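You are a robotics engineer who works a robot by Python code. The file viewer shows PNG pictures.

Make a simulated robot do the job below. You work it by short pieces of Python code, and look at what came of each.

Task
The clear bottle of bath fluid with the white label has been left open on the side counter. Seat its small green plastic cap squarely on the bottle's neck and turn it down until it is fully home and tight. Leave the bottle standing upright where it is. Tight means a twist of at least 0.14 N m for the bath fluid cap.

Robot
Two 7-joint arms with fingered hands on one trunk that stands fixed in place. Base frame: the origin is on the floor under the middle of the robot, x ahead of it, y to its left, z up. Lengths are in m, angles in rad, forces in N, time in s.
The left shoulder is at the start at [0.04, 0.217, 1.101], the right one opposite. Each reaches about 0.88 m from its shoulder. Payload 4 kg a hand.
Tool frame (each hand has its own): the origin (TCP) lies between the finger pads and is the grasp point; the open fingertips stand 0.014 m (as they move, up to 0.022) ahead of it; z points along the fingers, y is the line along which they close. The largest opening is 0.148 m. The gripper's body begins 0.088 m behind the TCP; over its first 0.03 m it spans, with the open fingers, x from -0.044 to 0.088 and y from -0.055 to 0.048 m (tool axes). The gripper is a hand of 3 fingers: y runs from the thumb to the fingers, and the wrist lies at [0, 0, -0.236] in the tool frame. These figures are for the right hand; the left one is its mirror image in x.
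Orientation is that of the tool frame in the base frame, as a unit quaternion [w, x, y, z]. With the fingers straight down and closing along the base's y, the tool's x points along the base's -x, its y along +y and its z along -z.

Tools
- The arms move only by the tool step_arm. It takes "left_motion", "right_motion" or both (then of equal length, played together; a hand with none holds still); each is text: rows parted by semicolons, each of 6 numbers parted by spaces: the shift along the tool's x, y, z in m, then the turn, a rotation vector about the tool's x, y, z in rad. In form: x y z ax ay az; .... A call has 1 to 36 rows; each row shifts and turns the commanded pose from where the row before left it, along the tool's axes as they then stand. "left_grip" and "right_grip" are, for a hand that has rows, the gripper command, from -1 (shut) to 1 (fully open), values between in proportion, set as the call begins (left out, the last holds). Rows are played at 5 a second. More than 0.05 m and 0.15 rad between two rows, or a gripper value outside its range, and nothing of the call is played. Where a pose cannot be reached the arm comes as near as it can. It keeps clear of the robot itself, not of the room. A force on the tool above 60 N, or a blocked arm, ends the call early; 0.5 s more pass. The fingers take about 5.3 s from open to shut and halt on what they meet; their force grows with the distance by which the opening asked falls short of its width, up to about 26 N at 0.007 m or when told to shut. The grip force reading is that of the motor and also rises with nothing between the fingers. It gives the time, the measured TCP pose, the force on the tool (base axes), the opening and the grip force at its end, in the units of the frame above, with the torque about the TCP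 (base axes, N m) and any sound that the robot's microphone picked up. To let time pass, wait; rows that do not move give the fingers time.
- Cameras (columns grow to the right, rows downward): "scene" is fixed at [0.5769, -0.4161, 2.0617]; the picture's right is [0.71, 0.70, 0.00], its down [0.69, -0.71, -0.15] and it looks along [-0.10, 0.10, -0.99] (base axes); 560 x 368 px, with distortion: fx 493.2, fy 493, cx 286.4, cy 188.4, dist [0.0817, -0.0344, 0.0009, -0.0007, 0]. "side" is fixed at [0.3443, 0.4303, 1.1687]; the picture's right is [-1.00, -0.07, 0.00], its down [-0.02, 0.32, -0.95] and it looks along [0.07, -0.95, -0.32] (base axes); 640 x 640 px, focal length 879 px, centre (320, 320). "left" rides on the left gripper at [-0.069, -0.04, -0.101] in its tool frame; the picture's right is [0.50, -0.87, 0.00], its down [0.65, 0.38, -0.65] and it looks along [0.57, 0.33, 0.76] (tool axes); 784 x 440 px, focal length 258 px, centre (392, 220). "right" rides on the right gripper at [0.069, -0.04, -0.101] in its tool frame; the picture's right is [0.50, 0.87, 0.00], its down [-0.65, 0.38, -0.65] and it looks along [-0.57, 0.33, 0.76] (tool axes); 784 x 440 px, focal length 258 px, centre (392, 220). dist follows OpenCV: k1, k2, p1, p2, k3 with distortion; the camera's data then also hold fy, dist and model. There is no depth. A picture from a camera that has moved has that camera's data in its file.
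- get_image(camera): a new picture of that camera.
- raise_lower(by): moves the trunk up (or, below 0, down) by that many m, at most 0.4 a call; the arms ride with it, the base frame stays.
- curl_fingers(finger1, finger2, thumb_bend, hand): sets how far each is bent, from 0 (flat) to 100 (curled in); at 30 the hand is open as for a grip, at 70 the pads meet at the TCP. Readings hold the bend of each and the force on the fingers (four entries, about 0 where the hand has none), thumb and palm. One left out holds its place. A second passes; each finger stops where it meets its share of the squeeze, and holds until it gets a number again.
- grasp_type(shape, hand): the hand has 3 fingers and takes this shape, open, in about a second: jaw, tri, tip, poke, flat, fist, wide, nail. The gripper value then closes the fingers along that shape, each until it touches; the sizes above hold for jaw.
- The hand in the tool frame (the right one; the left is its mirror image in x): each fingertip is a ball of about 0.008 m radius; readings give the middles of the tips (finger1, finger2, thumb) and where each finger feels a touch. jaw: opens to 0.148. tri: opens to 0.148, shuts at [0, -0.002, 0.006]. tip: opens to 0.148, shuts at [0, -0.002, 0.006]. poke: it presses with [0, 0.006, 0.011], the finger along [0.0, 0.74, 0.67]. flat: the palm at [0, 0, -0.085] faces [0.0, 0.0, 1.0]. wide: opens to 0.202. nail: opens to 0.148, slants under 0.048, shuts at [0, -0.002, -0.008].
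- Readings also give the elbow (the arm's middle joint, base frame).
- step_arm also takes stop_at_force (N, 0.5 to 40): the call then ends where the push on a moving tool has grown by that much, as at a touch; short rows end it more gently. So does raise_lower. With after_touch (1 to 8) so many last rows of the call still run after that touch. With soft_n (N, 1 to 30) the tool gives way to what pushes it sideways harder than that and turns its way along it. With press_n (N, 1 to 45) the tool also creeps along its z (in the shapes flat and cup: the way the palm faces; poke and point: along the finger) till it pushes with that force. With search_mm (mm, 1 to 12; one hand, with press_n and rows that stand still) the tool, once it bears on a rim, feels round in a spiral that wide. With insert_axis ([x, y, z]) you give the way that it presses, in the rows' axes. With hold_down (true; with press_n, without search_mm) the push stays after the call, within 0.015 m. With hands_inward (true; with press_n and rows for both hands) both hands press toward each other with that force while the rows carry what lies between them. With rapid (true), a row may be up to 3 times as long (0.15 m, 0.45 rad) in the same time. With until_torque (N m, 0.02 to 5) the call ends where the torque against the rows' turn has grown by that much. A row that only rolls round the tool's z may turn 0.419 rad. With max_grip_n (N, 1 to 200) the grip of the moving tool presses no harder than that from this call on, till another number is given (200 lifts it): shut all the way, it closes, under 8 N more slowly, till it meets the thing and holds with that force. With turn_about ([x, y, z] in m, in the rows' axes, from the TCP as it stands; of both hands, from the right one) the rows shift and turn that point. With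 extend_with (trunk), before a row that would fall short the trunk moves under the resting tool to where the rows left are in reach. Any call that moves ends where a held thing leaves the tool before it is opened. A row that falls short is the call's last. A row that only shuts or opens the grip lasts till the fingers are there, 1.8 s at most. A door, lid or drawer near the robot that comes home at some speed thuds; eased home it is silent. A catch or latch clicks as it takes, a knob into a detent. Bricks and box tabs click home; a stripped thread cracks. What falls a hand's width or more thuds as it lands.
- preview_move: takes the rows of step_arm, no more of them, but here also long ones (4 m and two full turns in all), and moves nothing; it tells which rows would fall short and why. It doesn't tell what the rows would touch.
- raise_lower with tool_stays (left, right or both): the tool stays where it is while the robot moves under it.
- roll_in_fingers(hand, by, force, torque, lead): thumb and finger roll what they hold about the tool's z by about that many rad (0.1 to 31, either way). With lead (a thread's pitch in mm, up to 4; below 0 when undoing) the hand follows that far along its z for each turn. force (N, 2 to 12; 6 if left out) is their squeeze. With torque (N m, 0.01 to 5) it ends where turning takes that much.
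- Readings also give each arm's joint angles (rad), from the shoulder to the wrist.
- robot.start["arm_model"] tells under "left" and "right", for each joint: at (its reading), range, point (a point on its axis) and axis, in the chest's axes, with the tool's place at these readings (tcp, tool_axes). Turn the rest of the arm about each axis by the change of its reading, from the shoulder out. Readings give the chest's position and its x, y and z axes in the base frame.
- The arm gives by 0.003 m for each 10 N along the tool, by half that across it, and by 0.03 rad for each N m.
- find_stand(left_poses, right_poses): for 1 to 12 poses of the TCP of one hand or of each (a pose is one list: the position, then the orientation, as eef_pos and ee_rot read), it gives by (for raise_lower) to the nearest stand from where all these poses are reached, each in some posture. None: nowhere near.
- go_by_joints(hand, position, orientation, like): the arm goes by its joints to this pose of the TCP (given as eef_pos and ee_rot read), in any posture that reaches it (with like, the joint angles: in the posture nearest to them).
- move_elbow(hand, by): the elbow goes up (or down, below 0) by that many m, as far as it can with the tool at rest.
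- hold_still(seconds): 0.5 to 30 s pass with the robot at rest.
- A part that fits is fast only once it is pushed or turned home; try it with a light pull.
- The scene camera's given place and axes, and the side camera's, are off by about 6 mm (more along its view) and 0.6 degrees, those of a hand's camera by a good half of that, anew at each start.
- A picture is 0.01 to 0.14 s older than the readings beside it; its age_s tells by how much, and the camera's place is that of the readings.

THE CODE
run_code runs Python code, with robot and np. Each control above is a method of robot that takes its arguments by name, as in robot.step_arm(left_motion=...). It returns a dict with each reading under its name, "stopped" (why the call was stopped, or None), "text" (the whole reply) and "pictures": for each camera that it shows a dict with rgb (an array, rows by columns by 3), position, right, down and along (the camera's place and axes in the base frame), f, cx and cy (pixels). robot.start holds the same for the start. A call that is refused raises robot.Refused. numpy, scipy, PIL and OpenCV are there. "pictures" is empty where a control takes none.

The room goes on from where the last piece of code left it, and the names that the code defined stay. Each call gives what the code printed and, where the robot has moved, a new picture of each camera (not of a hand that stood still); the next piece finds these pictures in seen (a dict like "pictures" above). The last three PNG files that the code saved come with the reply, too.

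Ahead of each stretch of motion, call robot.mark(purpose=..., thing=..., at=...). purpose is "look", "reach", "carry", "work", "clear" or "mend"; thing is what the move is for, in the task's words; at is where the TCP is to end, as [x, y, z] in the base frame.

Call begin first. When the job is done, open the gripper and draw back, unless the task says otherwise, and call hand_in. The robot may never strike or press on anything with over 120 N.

Request:
begin()

```text
The code runs in /workdir/runs/start0.
time_s: 0.0
left_eef_pos: [0.5176, -0.068, 0.9915]
left_ee_rot: [0.001, -0.001, 1.0, 0.0]
left_force: [-0.4, -0.4, 0.2]
left_ft_torque: [0.0, 0.0, -0.03]
left_opening: 0.1481
left_grasp_force: 0.1
left_shape: jaw
left_bend: [30.0, 30.0, 30.0]
left_finger forces: [0.0, 0.0, 0.0, 0.1, 0.1, 0.1]
left_fingertips: [[-0.071, 0.0412, 0.006], [0.0708, 0.0417, 0.0061], [-0.001, -0.0822, 0.0057]]
left_joint angles: [1.881, -0.007, -1.646, 1.208, -1.899, 1.962, -1.002]
left_elbow: [0.3911, 0.1847, 1.2105]
right_eef_pos: [0.1643, -0.5889, 0.9855]
right_ee_rot: [-0.001, 0.0, 1.0, 0.001]
right_force: [0.1, 0.3, 1.5]
right_ft_torque: [0.03, 0.02, 0.02]
right_opening: 0.1479
right_grasp_force: 0.1
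right_shape: jaw
right_bend: [30.0, 30.0, 30.0]
right_finger forces: [0.1, 0.1, 0.0, 0.0, 0.2, 0.0]
right_fingertips: [[0.0708, 0.0409, 0.0053], [-0.0707, 0.0413, 0.0063], [-0.0006, -0.0819, 0.0064]]
right_joint angles: [1.759, 0.424, 1.23, 1.99, 0.555, 2.159, -1.646]
right_elbow: [0.3544, -0.3939, 1.1715]
trunk travel left (down, up): [-0.271, 0.235]
chest position: [0.0037, -0.0017, 1.0999]
chest axes: [[1.0, -0.0002, -0.0043], [0.0002, 1.0, 0.0021], [0.0043, -0.0021, 1.0]]
at 0 s; pictures: scene, right, left, side
```

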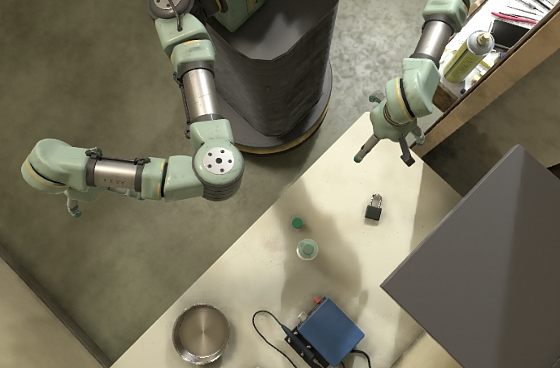

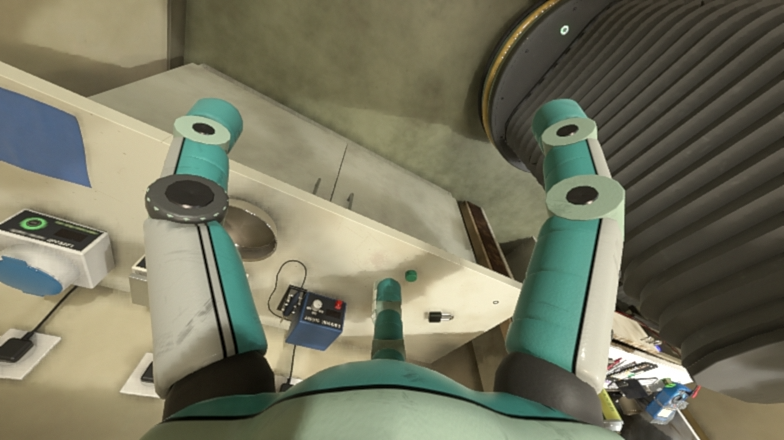

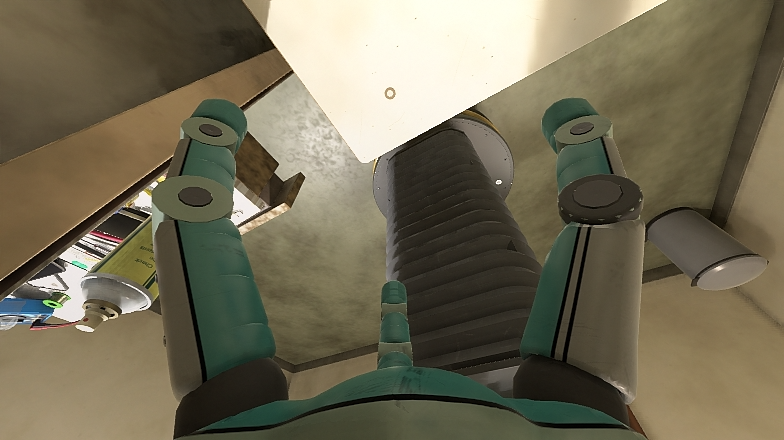

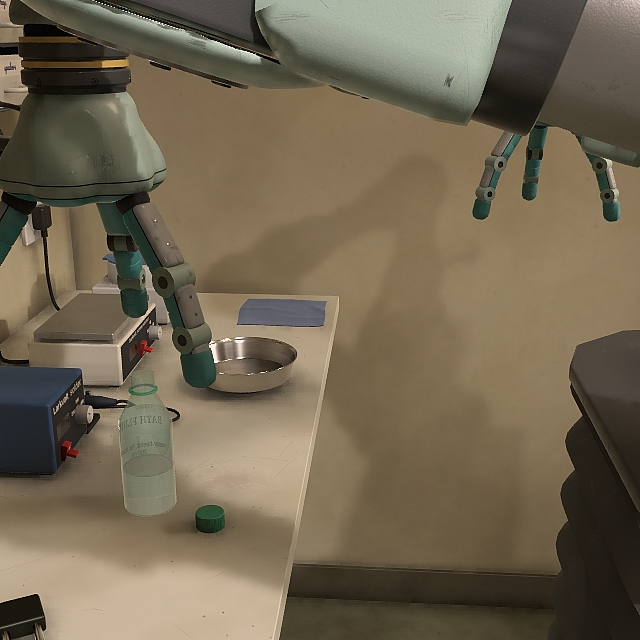

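```python
import cv2
from PIL import Image
print(robot.start.keys())
P=robot.start['pictures']
for k,v in P.items():
    print(k,{a:(b if a!='rgb' else b.shape) for a,b in v.items()})
print(robot.start['arm_model'])
def crop(p,box,s,name):
    im=Image.fromarray(p['rgb']).crop(box)
    im=im.resize((im.width*s,im.height*s),Image.BICUBIC); im.save(name)
crop(P['side'],(100,350,260,550),5,'a.png')
crop(P['scene'],(270,195,340,275),12,'b.png')
crop(P['right'],(350,250,460,340),8,'c.png')
```

```text
dict_keys(['stopped', 'text', 'time_s', 'left_eef_pos', 'left_ee_rot', 'left_force', 'left_ft_torque', 'left_opening', 'left_grasp_force', 'left_shape', 'left_bend', 'left_finger forces', 'left_fingertips', 'left_joint angles', 'left_elbow', 'right_eef_pos', 'right_ee_rot', 'right_force', 'right_ft_torque', 'right_opening', 'right_grasp_force', 'right_shape', 'right_bend', 'right_finger forces', 'right_fingertips', 'right_joint angles', 'right_elbow', 'trunk travel left (down, up)', 'chest position', 'chest axes', 'pictures', 'arm_model'])
scene {'position': array([ 0.5769, -0.4161,  2.0617]), 'right': array([0.7143, 0.6999, 0.    ]), 'down': array([ 0.6923, -0.7066, -0.1465]), 'along': array([-0.1025,  0.1047, -0.9892]), 'f': 493.2, 'cx': 286.4, 'cy': 188.4, 'fy': 493.0, 'dist': array([ 0.0817, -0.0344,  0.0009, -0.0007,  0.    ]), 'model': 'radial', 'age_s': 0.018, 'rgb': (368, 560, 3)}
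right {'position': array([ 0.0951, -0.6288,  1.0879]), 'right': array([-0.4999,  0.8661,  0.0009]), 'down': array([0.6563, 0.3781, 0.6529]), 'along': array([ 0.5651,  0.3269, -0.7575]), 'f': 257.5, 'cx': 392.0, 'cy': 220.0, 'age_s': 0.044, 'rgb': (440, 784, 3)}
left {'position': array([ 0.5876, -0.1064,  1.0929]), 'right': array([-0.4977, -0.8673, -0.0009]), 'down': array([-0.6571,  0.3765,  0.6532]), 'along': array([-0.5662,  0.3257, -0.7572]), 'f': 257.5, 'cx': 392.0, 'cy': 220.0, 'age_s': 0.026, 'rgb': (440, 784, 3)}
side {'position': array([0.3443, 0.4303, 1.1687]), 'right': array([-0.9973, -0.0738,  0.    ]), 'down': array([-0.0233,  0.3155, -0.9486]), 'along': array([ 0.07  , -0.946 , -0.3164]), 'f': 879.2, 'cx': 320.0, 'cy': 320.0, 'age_s': 0.028, 'rgb': (640, 640, 3)}
{'left': {'at': [1.88077, -0.00716, -1.64602, 1.20829, -1.89892, 1.96262, -1.00112], 'range': [[-1.15192, 2.96706], [-0.40143, 2.56563], [-2.56563, 2.56563], [0.03491, 2.51327], [-2.86234, 2.86234], [-2.86234, 2.86234], [-3.00197, 3.00197]], 'point': [[0.0352, 0.1488, 0.0007], [0.0352, 0.2189, 0.0005], [0.1394, 0.2182, 0.0344], [0.3831, 0.1865, 0.1113], [0.441, 0.1139, 0.1245], [0.5076, -0.0627, 0.1325], [0.508, -0.0629, 0.0775]], 'axis': [[0.0, -1.0, 0.0021], [-0.3091, 0.002, 0.951], [-0.951, 0.0065, -0.3091], [0.3087, 0.0732, -0.9483], [-0.3526, 0.9348, -0.0426], [0.4617, 0.732, 0.501], [-0.008, 0.0039, 1.0]], 'slides': [False, False, False, False, False, False, False], 'tcp': [0.5095, -0.0636, -0.1031], 'tool_axes': [[-1.0, -0.0018, -0.008], [-0.0018, 1.0, -0.0039], [0.008, -0.0039, -1.0]]}, 'right': {'at': [1.75947, 0.42342, 1.23046, 1.98985, 0.55571, 2.15827, -1.64497], 'range': [[-1.15192, 2.96706], [-0.40143, 2.56563], [-2.56563, 2.56563], [0.03491, 2.51327], [-2.86234, 2.86234], [-2.86234, 2.86234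], [-3.00197, 3.00197]], 'point': [[0.0352, -0.1441, 0.0013], [0.0352, -0.2142, 0.0014], [0.1333, -0.2592, 0.0207], [0.3487, -0.39, 0.0733], [0.2994, -0.4666, 0.0956], [0.154, -0.5833, 0.1261], [0.1544, -0.5835, 0.0711]], 'axis': [[0.0, -1.0, 0.0021], [0.1918, -0.0021, -0.9814], [0.8947, -0.4105, 0.1757], [0.0461, -0.3064, -0.9508], [-0.7698, -0.6175, 0.1616], [-0.0603, -0.8652, -0.4978], [0.0076, -0.0032, -1.0]], 'slides': [False, False, False, False, False, False, False], 'tcp': [0.1558, -0.584, -0.1095], 'tool_axes': [[-1.0, -0.0001, -0.0076], [-0.0001, 1.0, -0.0032], [0.0076, -0.0032, -1.0]]}}
at 0 s; pictures: a.png, b.png, c.png
```

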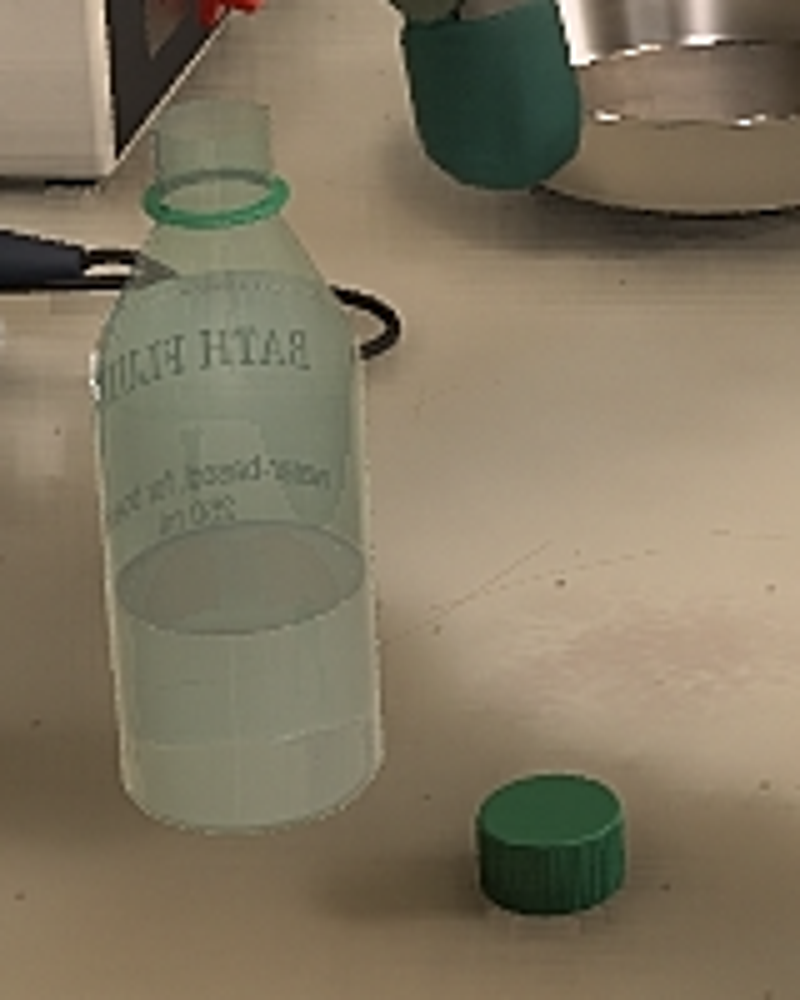

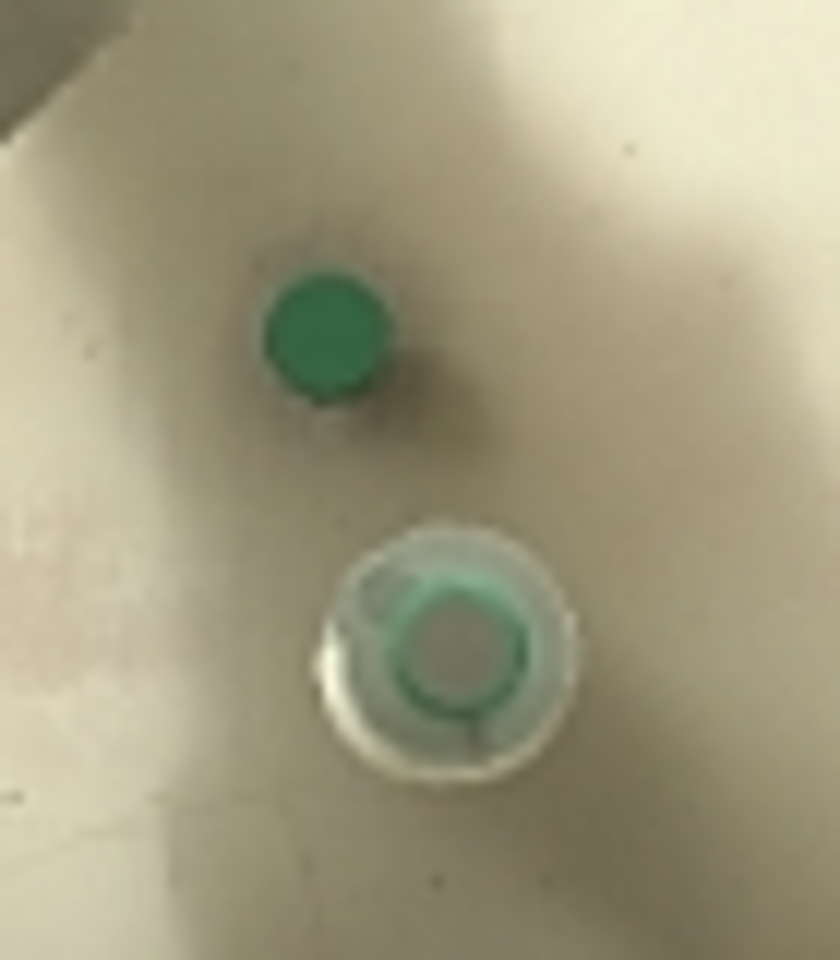

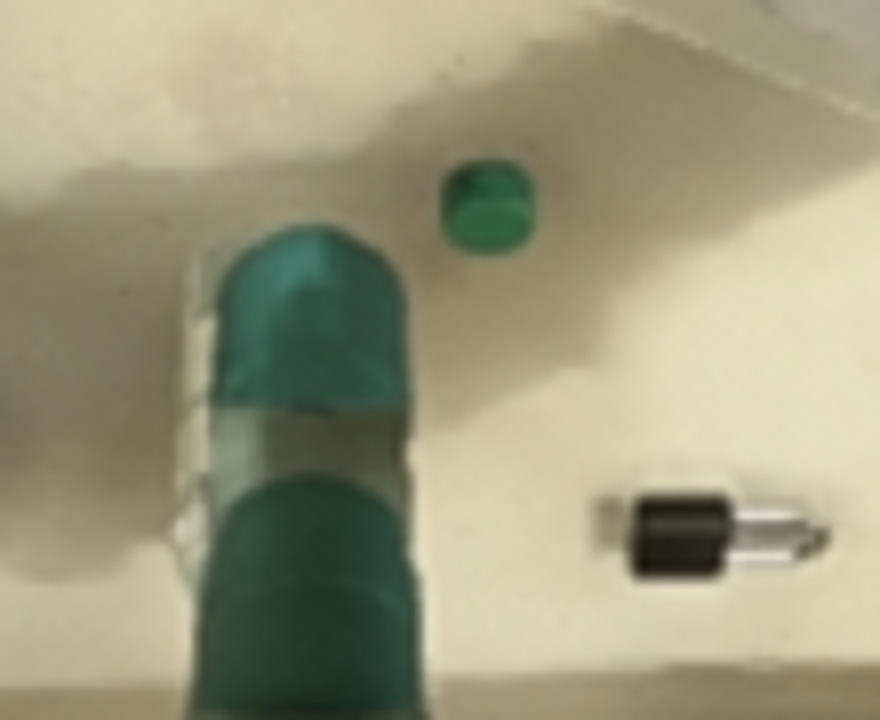

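```python
from scipy.spatial.transform import Rotation as Rot
def ray(p,u,v):
    x=(u-p['cx'])/p['f']; y=(v-p['cy'])/p.get('fy',p['f'])
    if 'dist' in p:
        q=cv2.undistortPoints(np.array([[[x,y]]],float),np.eye(3),np.array(p['dist'],float))[0,0]; x,y=q
    d=p['along']+x*p['right']+y*p['down']
    return np.array(p['position'],float),d/np.linalg.norm(d)
def proj(p,X):
    d=np.array(X,float)-p['position']; z=d@p['along']; x=d@p['right']/z; y=d@p['down']/z
    if 'dist' in p:
        k1,k2,p1,p2,k3=p['dist']; r2=x*x+y*y; c=1+k1*r2+k2*r2**2+k3*r2**3
        x,y=x*c+2*p1*x*y+p2*(r2+2*x*x),y*c+p1*(r2+2*y*y)+2*p2*x*y
    return np.array([p['cx']+p['f']*x,p['cy']+p.get('fy',p['f'])*y])
def tri(rs):
    A=np.zeros((3,3));b=np.zeros(3)
    for o,d in rs:
        M=np.eye(3)-np.outer(d,d);A+=M;b+=M@o
    X=np.linalg.solve(A,b)
    return X,[round(float(np.linalg.norm(np.cross(X-o,d))),4) for o,d in rs]
def onz(p,u,v,z):
    o,d=ray(p,u,v); return o+d*(z-o[2])/d[2]
np.set_printoptions(precision=4,suppress=True)
S,C,Rr,Ll=P['side'],P['scene'],P['right'],P['left']
capr=[ray(S,100+551/5,350+810/5),ray(C,270+328/12,195+337/12),ray(Rr,350+489/8,250+227/8)]
print('cap top',tri(capr),tri(capr[:2]),tri(capr[1:]),tri(capr[::2]))
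print('ring',tri([ray(S,100+217/5,350+198/5),ray(C,270+459/12,195+650/12)]))
print('mouth',tri([ray(S,100+213/5,350+117/5),ray(C,270+461/12,195+655/12)]))
print('base',tri([ray(S,100+252/5,350+770/5),ray(C,270+440/12,195+650/12)]))
for n,im in P.items():
    Image.fromarray(im['rgb']).resize((im['rgb'].shape[1]*2,im['rgb'].shape[0]*2),Image.BICUBIC).save(n+'_0.png')
Image.fromarray(C['rgb']).resize((560*3,368*3),Image.BICUBIC).save('scene_0.png')
```

```text
cap top (array([ 0.5181, -0.3268,  0.7084]), [0.0086, 0.0096, 0.004]) (array([ 0.5174, -0.3228,  0.713 ]), [0.0085, 0.0085]) (array([ 0.5263, -0.322 ,  0.6986]), [0.0024, 0.0024]) (array([ 0.5123, -0.3333,  0.7096]), [0.002, 0.002])
ring (array([ 0.5866, -0.3586,  0.8271]), [0.0082, 0.0082])
mouth (array([ 0.587 , -0.36  ,  0.8439]), [0.0085, 0.0085])
base (array([ 0.5859, -0.3553,  0.7004]), [0.0076, 0.0076])
at 0 s; pictures: left_0.png, side_0.png, scene_0.png
```

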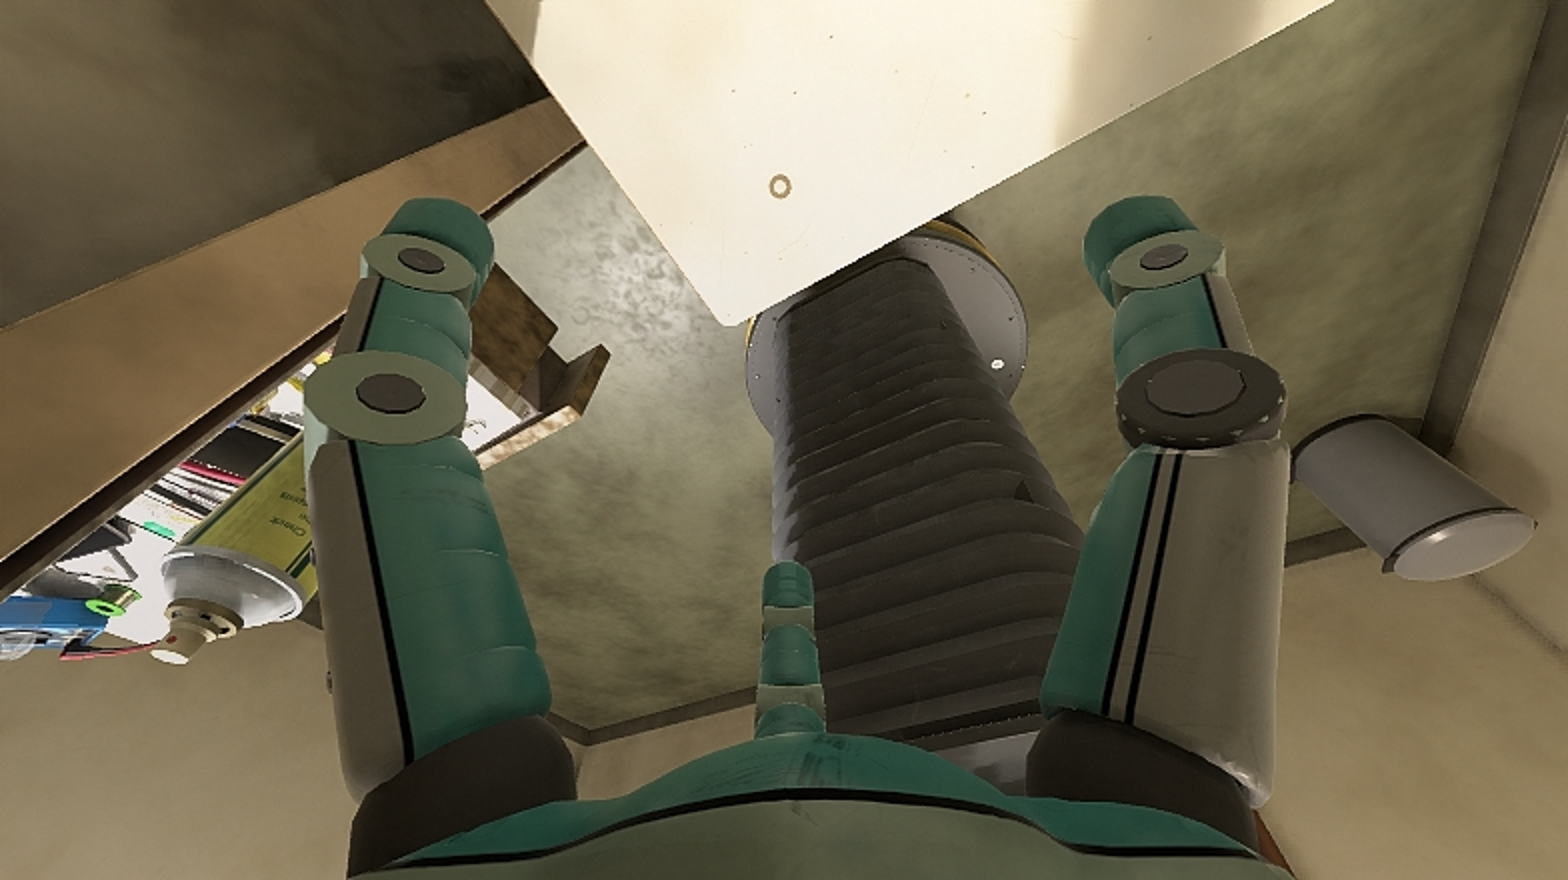

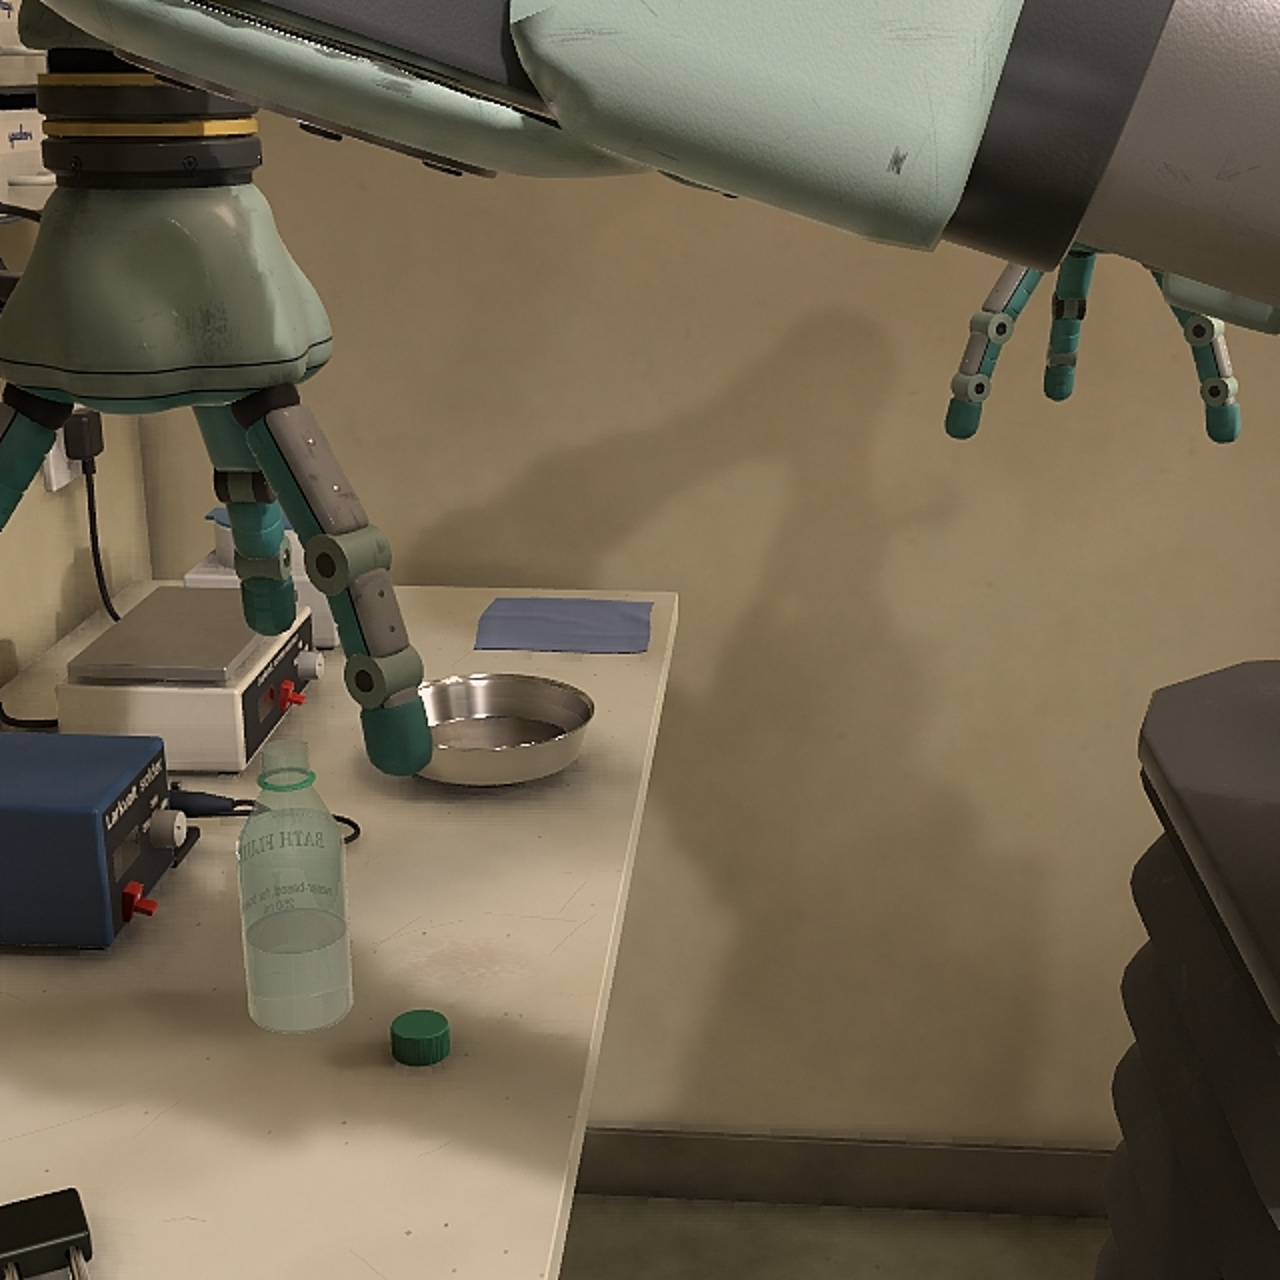

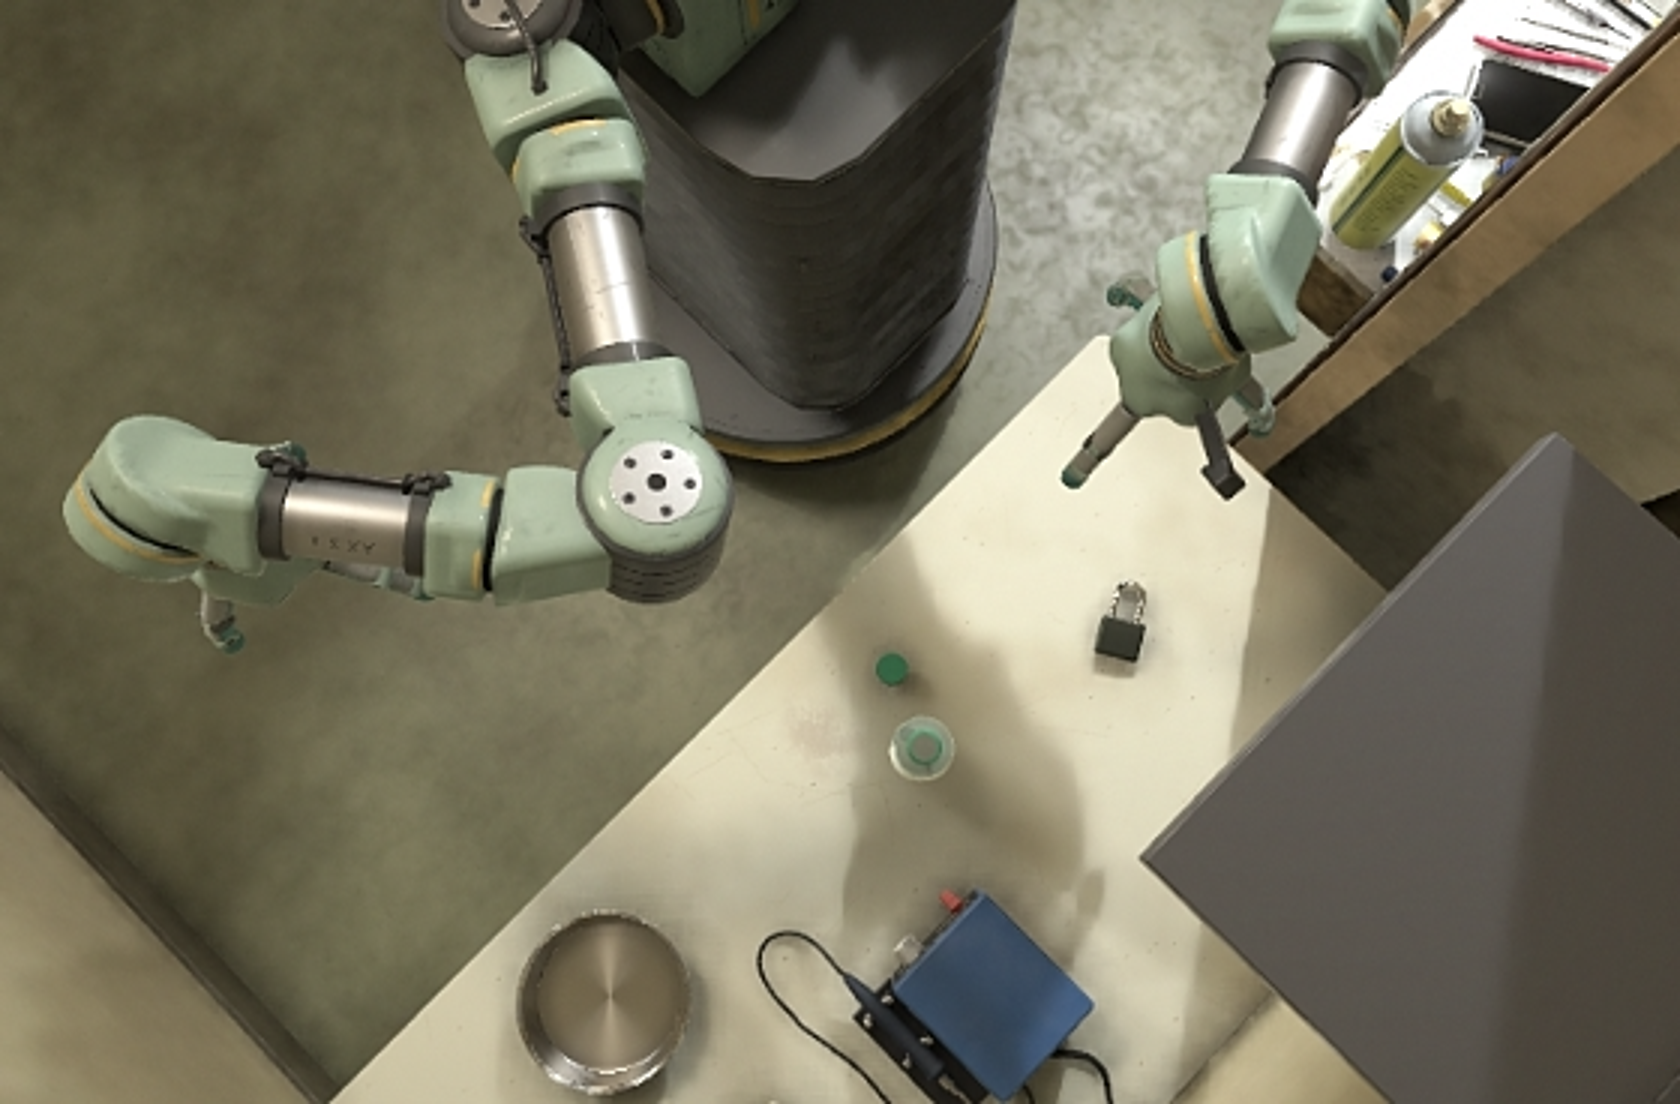

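```python
def pose(r,h):
    q=r[h+'_ee_rot']; return np.array(r[h+'_eef_pos'],float),Rot.from_quat([q[1],q[2],q[3],q[0]])
def tips(r,h):
    p,R=pose(r,h); return p+R.apply(np.array(r[h+'_fingertips']))
def view(p,box,s,pts=(),curves=(),grid=0):
    im=np.array(Image.fromarray(p['rgb']).crop(box).resize(((box[2]-box[0])*s,(box[3]-box[1])*s),Image.BICUBIC))
    for X in pts:
        u=(proj(p,X)-box[:2])*s
        cv2.drawMarker(im,(int(u[0]),int(u[1])),(255,0,0),cv2.MARKER_CROSS,14,1)
    for c in curves:
        U=np.array([(proj(p,X)-box[:2])*s for X in c])
        for u in U: cv2.circle(im,(int(round(u[0])),int(round(u[1]))),1,(255,0,255),-1)
    return im
def save(im,n): Image.fromarray(im).save(n)
r0=robot.start
T=np.vstack([tips(r0,'left'),tips(r0,'right')]); print(T)
for X in T: print(proj(S,X),proj(C,X))
save(np.hstack([view(S,(100,260,240,400),6,T),view(S,(460,130,640,270),6,T)]),'a.png')
save(np.hstack([view(C,(345,85,435,175),9,T),view(C,(60,135,150,225),9,T)]),'b.png')
save(view(Rr,(0,0,784,440),2,T),'c.png')
```

```text
[[ 0.5885 -0.0267  0.9856]
 [ 0.4467 -0.0264  0.9853]
 [ 0.5188 -0.1502  0.9858]
 [ 0.0935 -0.548   0.9804]
 [ 0.235  -0.5476  0.9791]
 [ 0.1649 -0.6708  0.9789]]
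[-43.6856 361.2272] [412.5242 139.2797]
[198.9901 368.6624] [365.9391  96.5057]
[133.7707 300.5265] [351.427  156.7088]
[612.9203 207.1258] [ 88.5883 150.9503]
[482.9808 206.5151] [133.3177 195.1747]
[530.041  188.2533] [ 68.6161 213.0548]
at 0 s; pictures: a.png, b.png, c.png
```

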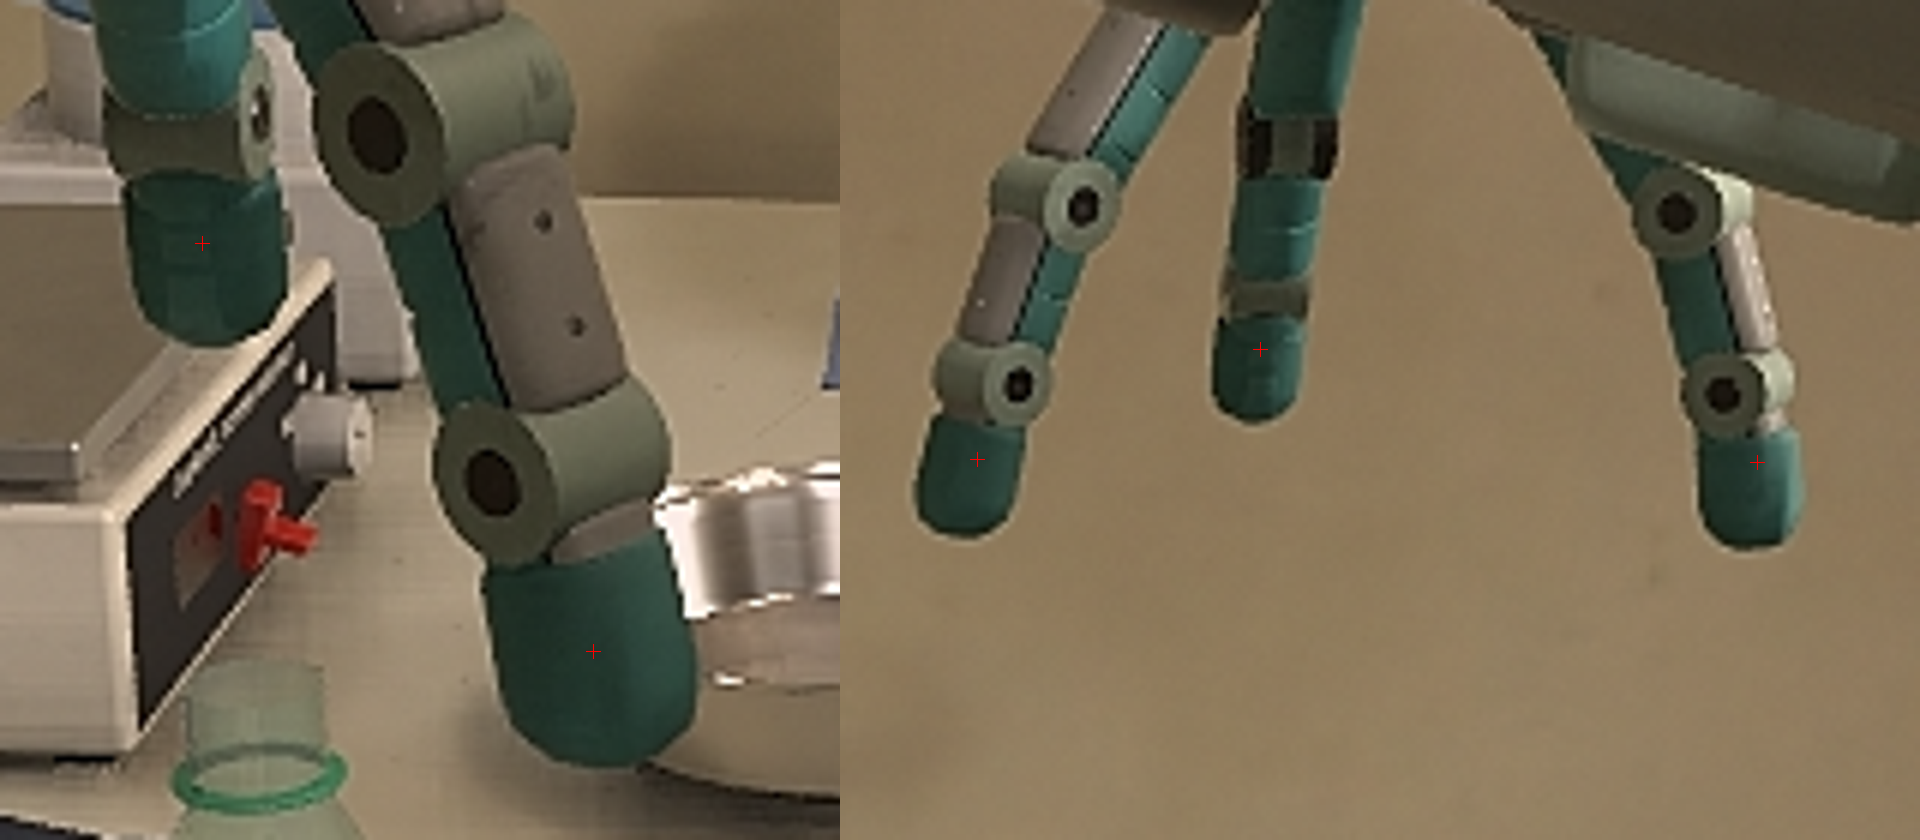

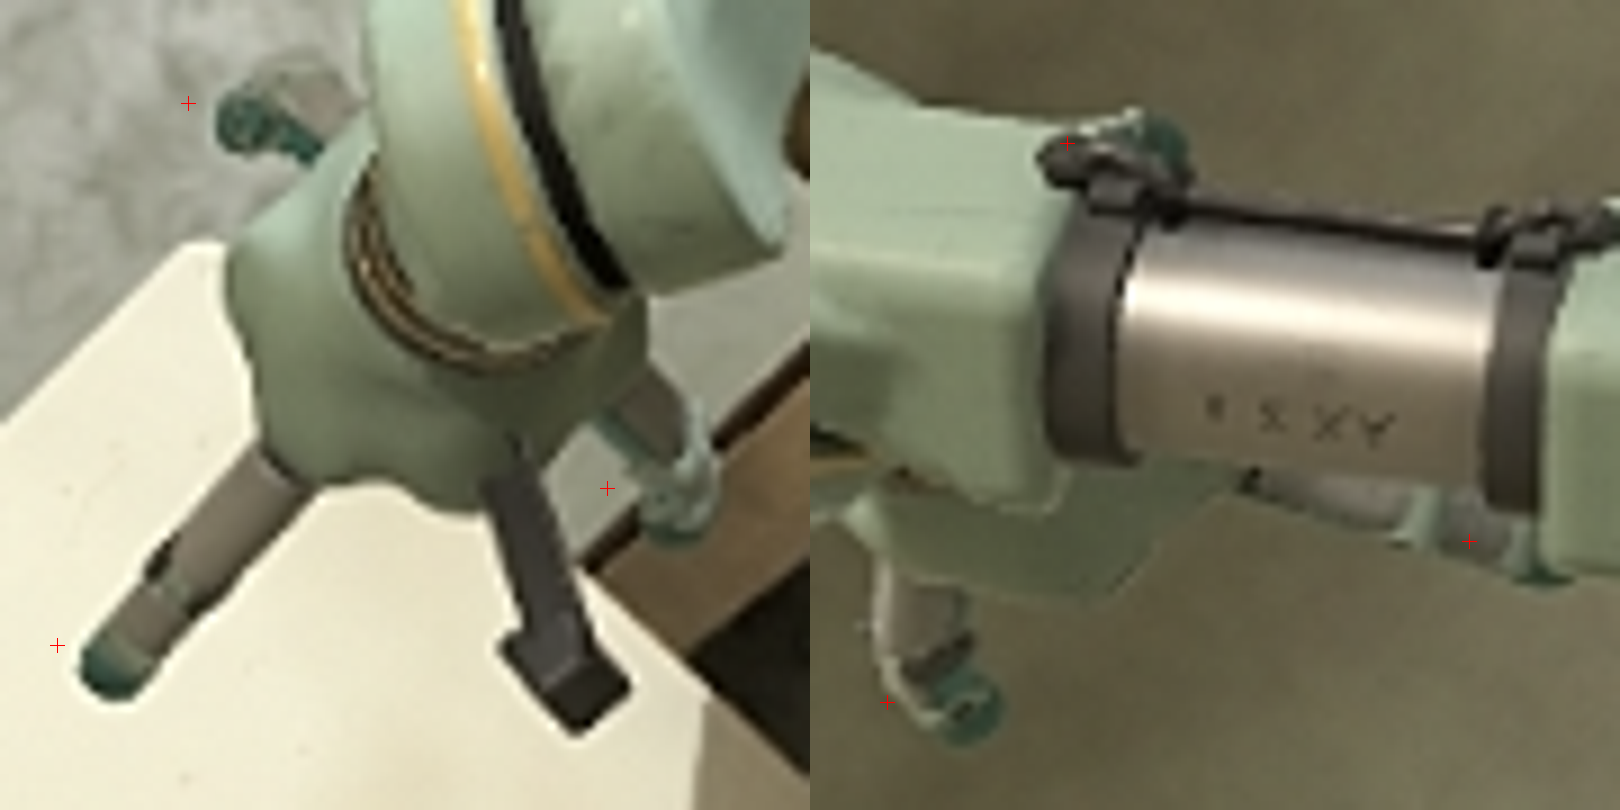

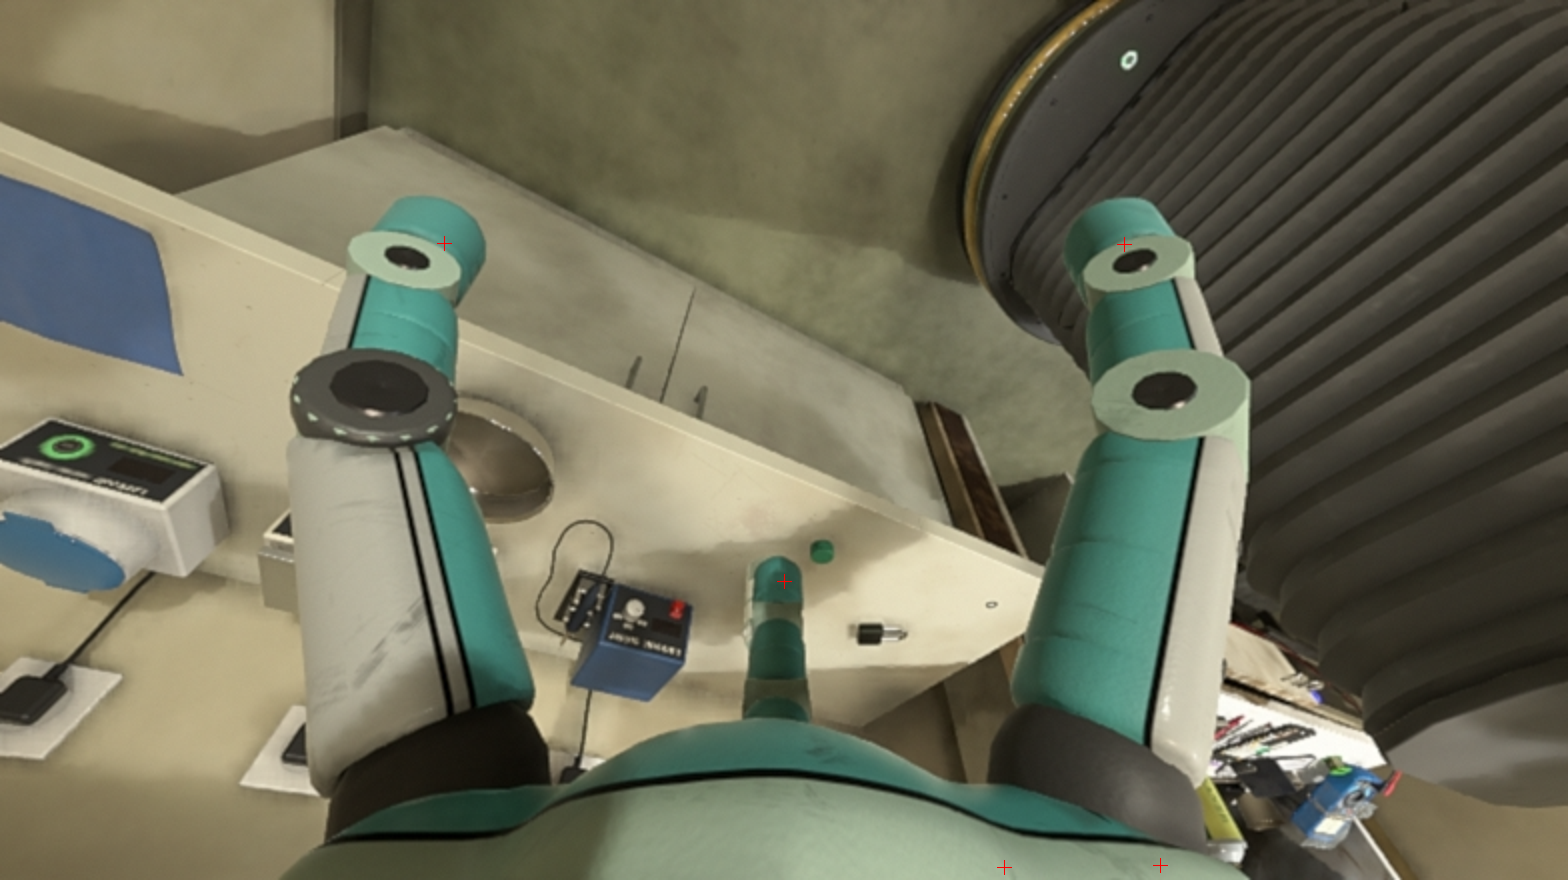

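```python
from scipy.optimize import least_squares
CAL={k:np.zeros(6) for k in ['side','scene','right','left']}
def corr(p,c):
    q=dict(p); B=np.array([p['right'],p['down'],p['along']]).T
    q['position']=np.array(p['position'])+B@c[:3]
    B2=B@Rot.from_rotvec(c[3:]).as_matrix()
    q['right'],q['down'],q['along']=B2.T
    return q
known=[('side',S,T[1],(100+597/6,260+680/6),1.5),('side',S,T[2],(100+209/6,260+275/6),1.5),
('side',S,T[3],(460+(1751-840)/6,130+503/6),1),('side',S,T[4],(460+(968-840)/6,130+493/6),1),('side',S,T[5],(460+(1255-840)/6,130+383/6),1),
('scene',C,T[0],(345+672/9,85+515/9),1),('scene',C,T[1],(345+247/9,85+124/9),.7),('scene',C,T[2],(345+114/9,85+668/9),.7),
('scene',C,T[5],(60+(968-810)/9,135+712/9),.8),('scene',C,T[3],(60+(1155-810)/9,135+150/9),1),
('right',Rr,T[4],(350+311/8,250+318/8),1.5),('right',Rr,T[3],(1118/2,243/2),3),('right',Rr,T[5],(433/2,242/2),3),
('left',Ll,T[1],(788/2,585/2),1.5),('left',Ll,T[0],(442/2,243/2),3),('left',Ll,T[2],(1137/2,241/2),3)]
obs={'cap':[('side',S,(100+551/5,350+810/5),.5),('scene',C,(270+328/12,195+337/12),.4),('right',Rr,(350+489/8,250+227/8),.5)],
'ring':[('side',S,(100+217/5,350+198/5),.5),('scene',C,(270+459/12,195+650/12),.5)],
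'washer':[('left',Ll,(390,93),.5),('right',Rr,(991.5/2,604.5/2),.5)],
'corner':[('left',Ll,(729/2,330/2),1.5),('scene',C,(345+193/9,85+236/9),1)],
}
names=list(CAL)
def bundle():
    keys=list(obs)
    X0=[tri([ray(p,*u) for _,p,u,_ in obs[k]])[0] for k in keys]
    def f(x):
        c={n:x[6*i:6*i+6] for i,n in enumerate(names)}; r=[]
        for n in names:
            s=1 if n in('side','scene') else .55
            r+=list(c[n]/(s*np.array([.005,.005,.009,.008,.008,.008])))
        for n,p,X,u,s in known: r+=list((proj(corr(p,c[n]),X)-u)/s)
        for i,k in enumerate(keys):
            for n,p,u,s in obs[k]: r+=list((proj(corr(p,c[n]),x[24+3*i:27+3*i])-u)/s)
        return np.array(r)
    o=least_squares(f,np.r_[np.zeros(24),np.ravel(X0)],x_scale=0.005)
    sd=np.sqrt(np.diag(np.linalg.inv(o.jac.T@o.jac)))
    for i,n in enumerate(names): CAL[n]=o.x[6*i:6*i+6]; print(n,CAL[n])
    out={}
    for i,k in enumerate(keys): out[k]=o.x[24+3*i:27+3*i]; print(k,out[k],sd[24+3*i:27+3*i])
    print('res',np.round(o.fun[24:],1))
    return out
B=bundle()
Sc,Cc=corr(S,CAL['side']),corr(C,CAL['scene'])
def atxy(p,u,v,xy):
    o,d=ray(p,u,v); t=((np.array(xy)-o[:2])@d[:2])/(d[:2]@d[:2]); X=o+t*d; return X[2],np.cross(d[:2]/np.linalg.norm(d[:2]),X[:2]-xy)
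b=B['ring'][:2]; c=B['cap'][:2]
for n,u,v in [('mouthL',155,120),('mouthR',271,115),('ringL',143,203),('ringR',291,192),('shL',97,360),('shR',360,345),('baseL',122,775),('baseR',384,755)]:
    print(n,np.round(atxy(Sc,100+u/5,350+v/5,b),4))
for n,u,v in [('topL',476,815),('topR',625,805),('botL',480,880),('botR',627,870)]:
    print(n,np.round(atxy(Sc,100+u/5,350+v/5,c),4))
for n,u,v,z in [('padlock',374,212,.71),('shackle',377,195,.70),('solder corner',327,297,.78),('switch',317,300,.72),('pan',201,334,.73),('edge',250,228,.69)]:
    print(n,onz(Cc,u,v,z))
for z in [1.2,1.3,1.4,1.5,1.6,1.7]: print(z,onz(Cc,381,286,z),onz(Cc,519,144,z))
```

```text
side [ 0.0004 -0.0013 -0.0051  0.0039 -0.0001 -0.0029]
scene [-0.0028 -0.0005 -0.0059  0.0034 -0.0111 -0.0039]
right [ 0.0013  0.0001  0.0002 -0.0022  0.0062 -0.0019]
left [ 0.0001 -0.0002  0.0007  0.0021  0.0009  0.0011]
cap [ 0.5098 -0.33    0.7141] [0.001  0.0011 0.0017]
ring [ 0.58   -0.3645  0.8296] [0.0011 0.0015 0.0016]
washer [ 0.5009 -0.0537  0.6982] [0.0014 0.0015 0.0029]
corner [0.425  0.0395 0.7   ] [0.0044 0.0055 0.0143]
res [-0.   0.2  0.1 -0.2 -0.5 -0.6  0.8  0.1 -0.1  0.2 -0.5 -0.4  0.4  0.4
  0.5 -0.3  0.2 -0.3 -0.7  0.8  0.1  0.1 -0.5  0.1  0.1 -0.3 -0.7  0.4
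  0.5  0.3 -0.  -0.2 -0.   0.1 -0.2  0.1  0.1  0.2 -0.1  0.  -0.2 -0.1
  0.1 -0.3  0.6 -0.   0.3 -0.2  0.3 -0.3]
mouthL [0.8473 0.011 ]
mouthR [ 0.8465 -0.0116]
ringL [0.8298 0.0145]
ringR [ 0.8297 -0.0146]
shL [0.7968 0.0257]
shR [ 0.7952 -0.0266]
baseL [0.7025 0.0269]
baseR [ 0.7008 -0.0269]
topL [0.7143 0.0149]
topR [ 0.7142 -0.0147]
botL [0.6995 0.0147]
botR [ 0.6994 -0.0147]
padlock [ 0.6382 -0.1591  0.71  ]
shackle [ 0.612  -0.1167  0.7   ]
solder corner [ 0.6983 -0.4148  0.78  ]
switch [ 0.6906 -0.439   0.72  ]
pan [ 0.5344 -0.7129  0.73  ]
edge [ 0.4245 -0.4307  0.69  ]
1.2 [ 0.7107 -0.3374  1.2   ] [0.7128 0.0143 1.2   ]
1.3 [ 0.6951 -0.3467  1.3   ] [ 0.6969 -0.0356  1.3   ]
1.4 [ 0.6795 -0.356   1.4   ] [ 0.6811 -0.0854  1.4   ]
1.5 [ 0.6639 -0.3654  1.5   ] [ 0.6652 -0.1353  1.5   ]
1.6 [ 0.6482 -0.3747  1.6   ] [ 0.6493 -0.1852  1.6   ]
1.7 [ 0.6326 -0.384   1.7   ] [ 0.6335 -0.235   1.7   ]
at 0 s; pictures: none, as the robot has not moved
```

```python
Lc=corr(Ll,CAL['left']);Rc=corr(Rr,CAL['right'])
print('can top',tri([ray(Cc,486,37),ray(Lc,86,327)]))
pl,Rl=pose(r0,'left'); pr,Rr0=pose(r0,'right')
for u,v in [(166,172),(160,182),(163,160),(145,135),(130,85)]:
    z,rad=atxy(Sc,u,v,pl[:2]); print('body',round(z-pl[2],4),round(float(rad),4))
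def quat(R):
    q=R.as_quat(); return [float(q[3]),float(q[0]),float(q[1]),float(q[2])]
def Rdown(yaw): return Rot.from_euler('z',yaw)*Rot.from_matrix(np.diag([-1.,1,-1]))
def Rside(psi,al):
    z=np.array([np.cos(psi)*np.cos(al),np.sin(psi)*np.cos(al),-np.sin(al)])
    x=np.array([0,0,-1.]);x-=z*(x@z);x/=np.linalg.norm(x)
    return Rot.from_matrix(np.array([x,np.cross(z,x),z]).T)
BOT=B['ring'][:2].copy(); CAP=B['cap'][:2].copy()
def lgrasp(psi,al,z=0.755):
    R=Rside(psi,al); return np.r_[BOT,z]-R.apply([0,-0.019,0.011]),R
for psi in [-45,-55,-65]:
  for al in [10,15,20]:
    p,R=lgrasp(np.radians(psi),np.radians(al))
    o=robot.find_stand(left_poses=[list(map(float,p))+quat(R)]*2,right_poses=[[.51,-.33,.72]+quat(Rdown(0)),[.58,-.3645,.88]+quat(Rdown(2))])
    print(psi,al,p,o['text'])
AM=r0['arm_model']
def fk(h,q,r):
    m=AM[h]; Rm=np.eye(3); t=np.zeros(3); pts=[]
    for i in range(7):
        a=np.array(m['axis'][i]);a/=np.linalg.norm(a);p=np.array(m['point'][i])
        pts.append(Rm@p+t)
        Ri=Rot.from_rotvec(a*(q[i]-m['at'][i])).as_matrix()
        t=t+Rm@(p-Ri@p); Rm=Rm@Ri
    Ca=np.array(r['chest axes']).T; cp=np.array(r['chest position'])
    return cp+Ca@(Rm@np.array(m['tcp'])+t),Rot.from_matrix(Ca@Rm@np.array(m['tool_axes']).T),np.array([cp+Ca@p for p in pts])
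print(fk('right',r0['right_joint angles'],r0))
```

```text
can top (array([0.5278, 0.2658, 0.9722]), [0.0013, 0.0013])
body 0.1003 -0.0456
body 0.0944 -0.0418
body 0.1073 -0.0442
body 0.1219 -0.0346
body 0.1502 -0.0278
-45 10 [ 0.5858 -0.3434  0.7569] by: -0.2
-45 15 [ 0.586  -0.3436  0.7578] by: -0.2
-45 20 [ 0.5862 -0.3438  0.7588] by: -0.2
-55 10 [ 0.5894 -0.3448  0.7569] by: -0.2
-55 15 [ 0.5895 -0.3449  0.7578] by: -0.2
-55 20 [ 0.5897 -0.3452  0.7588] by: -0.2
-65 10 [ 0.5927 -0.3467  0.7569] by: -0.2
-65 15 [ 0.5928 -0.3469  0.7578] by: -0.2
-65 20 [ 0.5929 -0.3471  0.7588] by: -0.2
(array([ 0.1586, -0.5855,  0.9885]), Rotation.from_matrix(array([[-1.    ,  0.0003,  0.0029],
                            [ 0.0003,  1.    , -0.0009],
                            [-0.0029, -0.0009, -1.    ]])), array([[ 0.0389, -0.1458,  1.1007],
       [ 0.0389, -0.2159,  1.1007],
       [ 0.137 , -0.261 ,  1.1194],
       [ 0.3526, -0.3921,  1.1707],
       [ 0.3033, -0.4687,  1.1931],
       [ 0.1579, -0.5853,  1.2241],
       [ 0.1581, -0.5854,  1.1691]]))
at 0 s; pictures: scene, side
```

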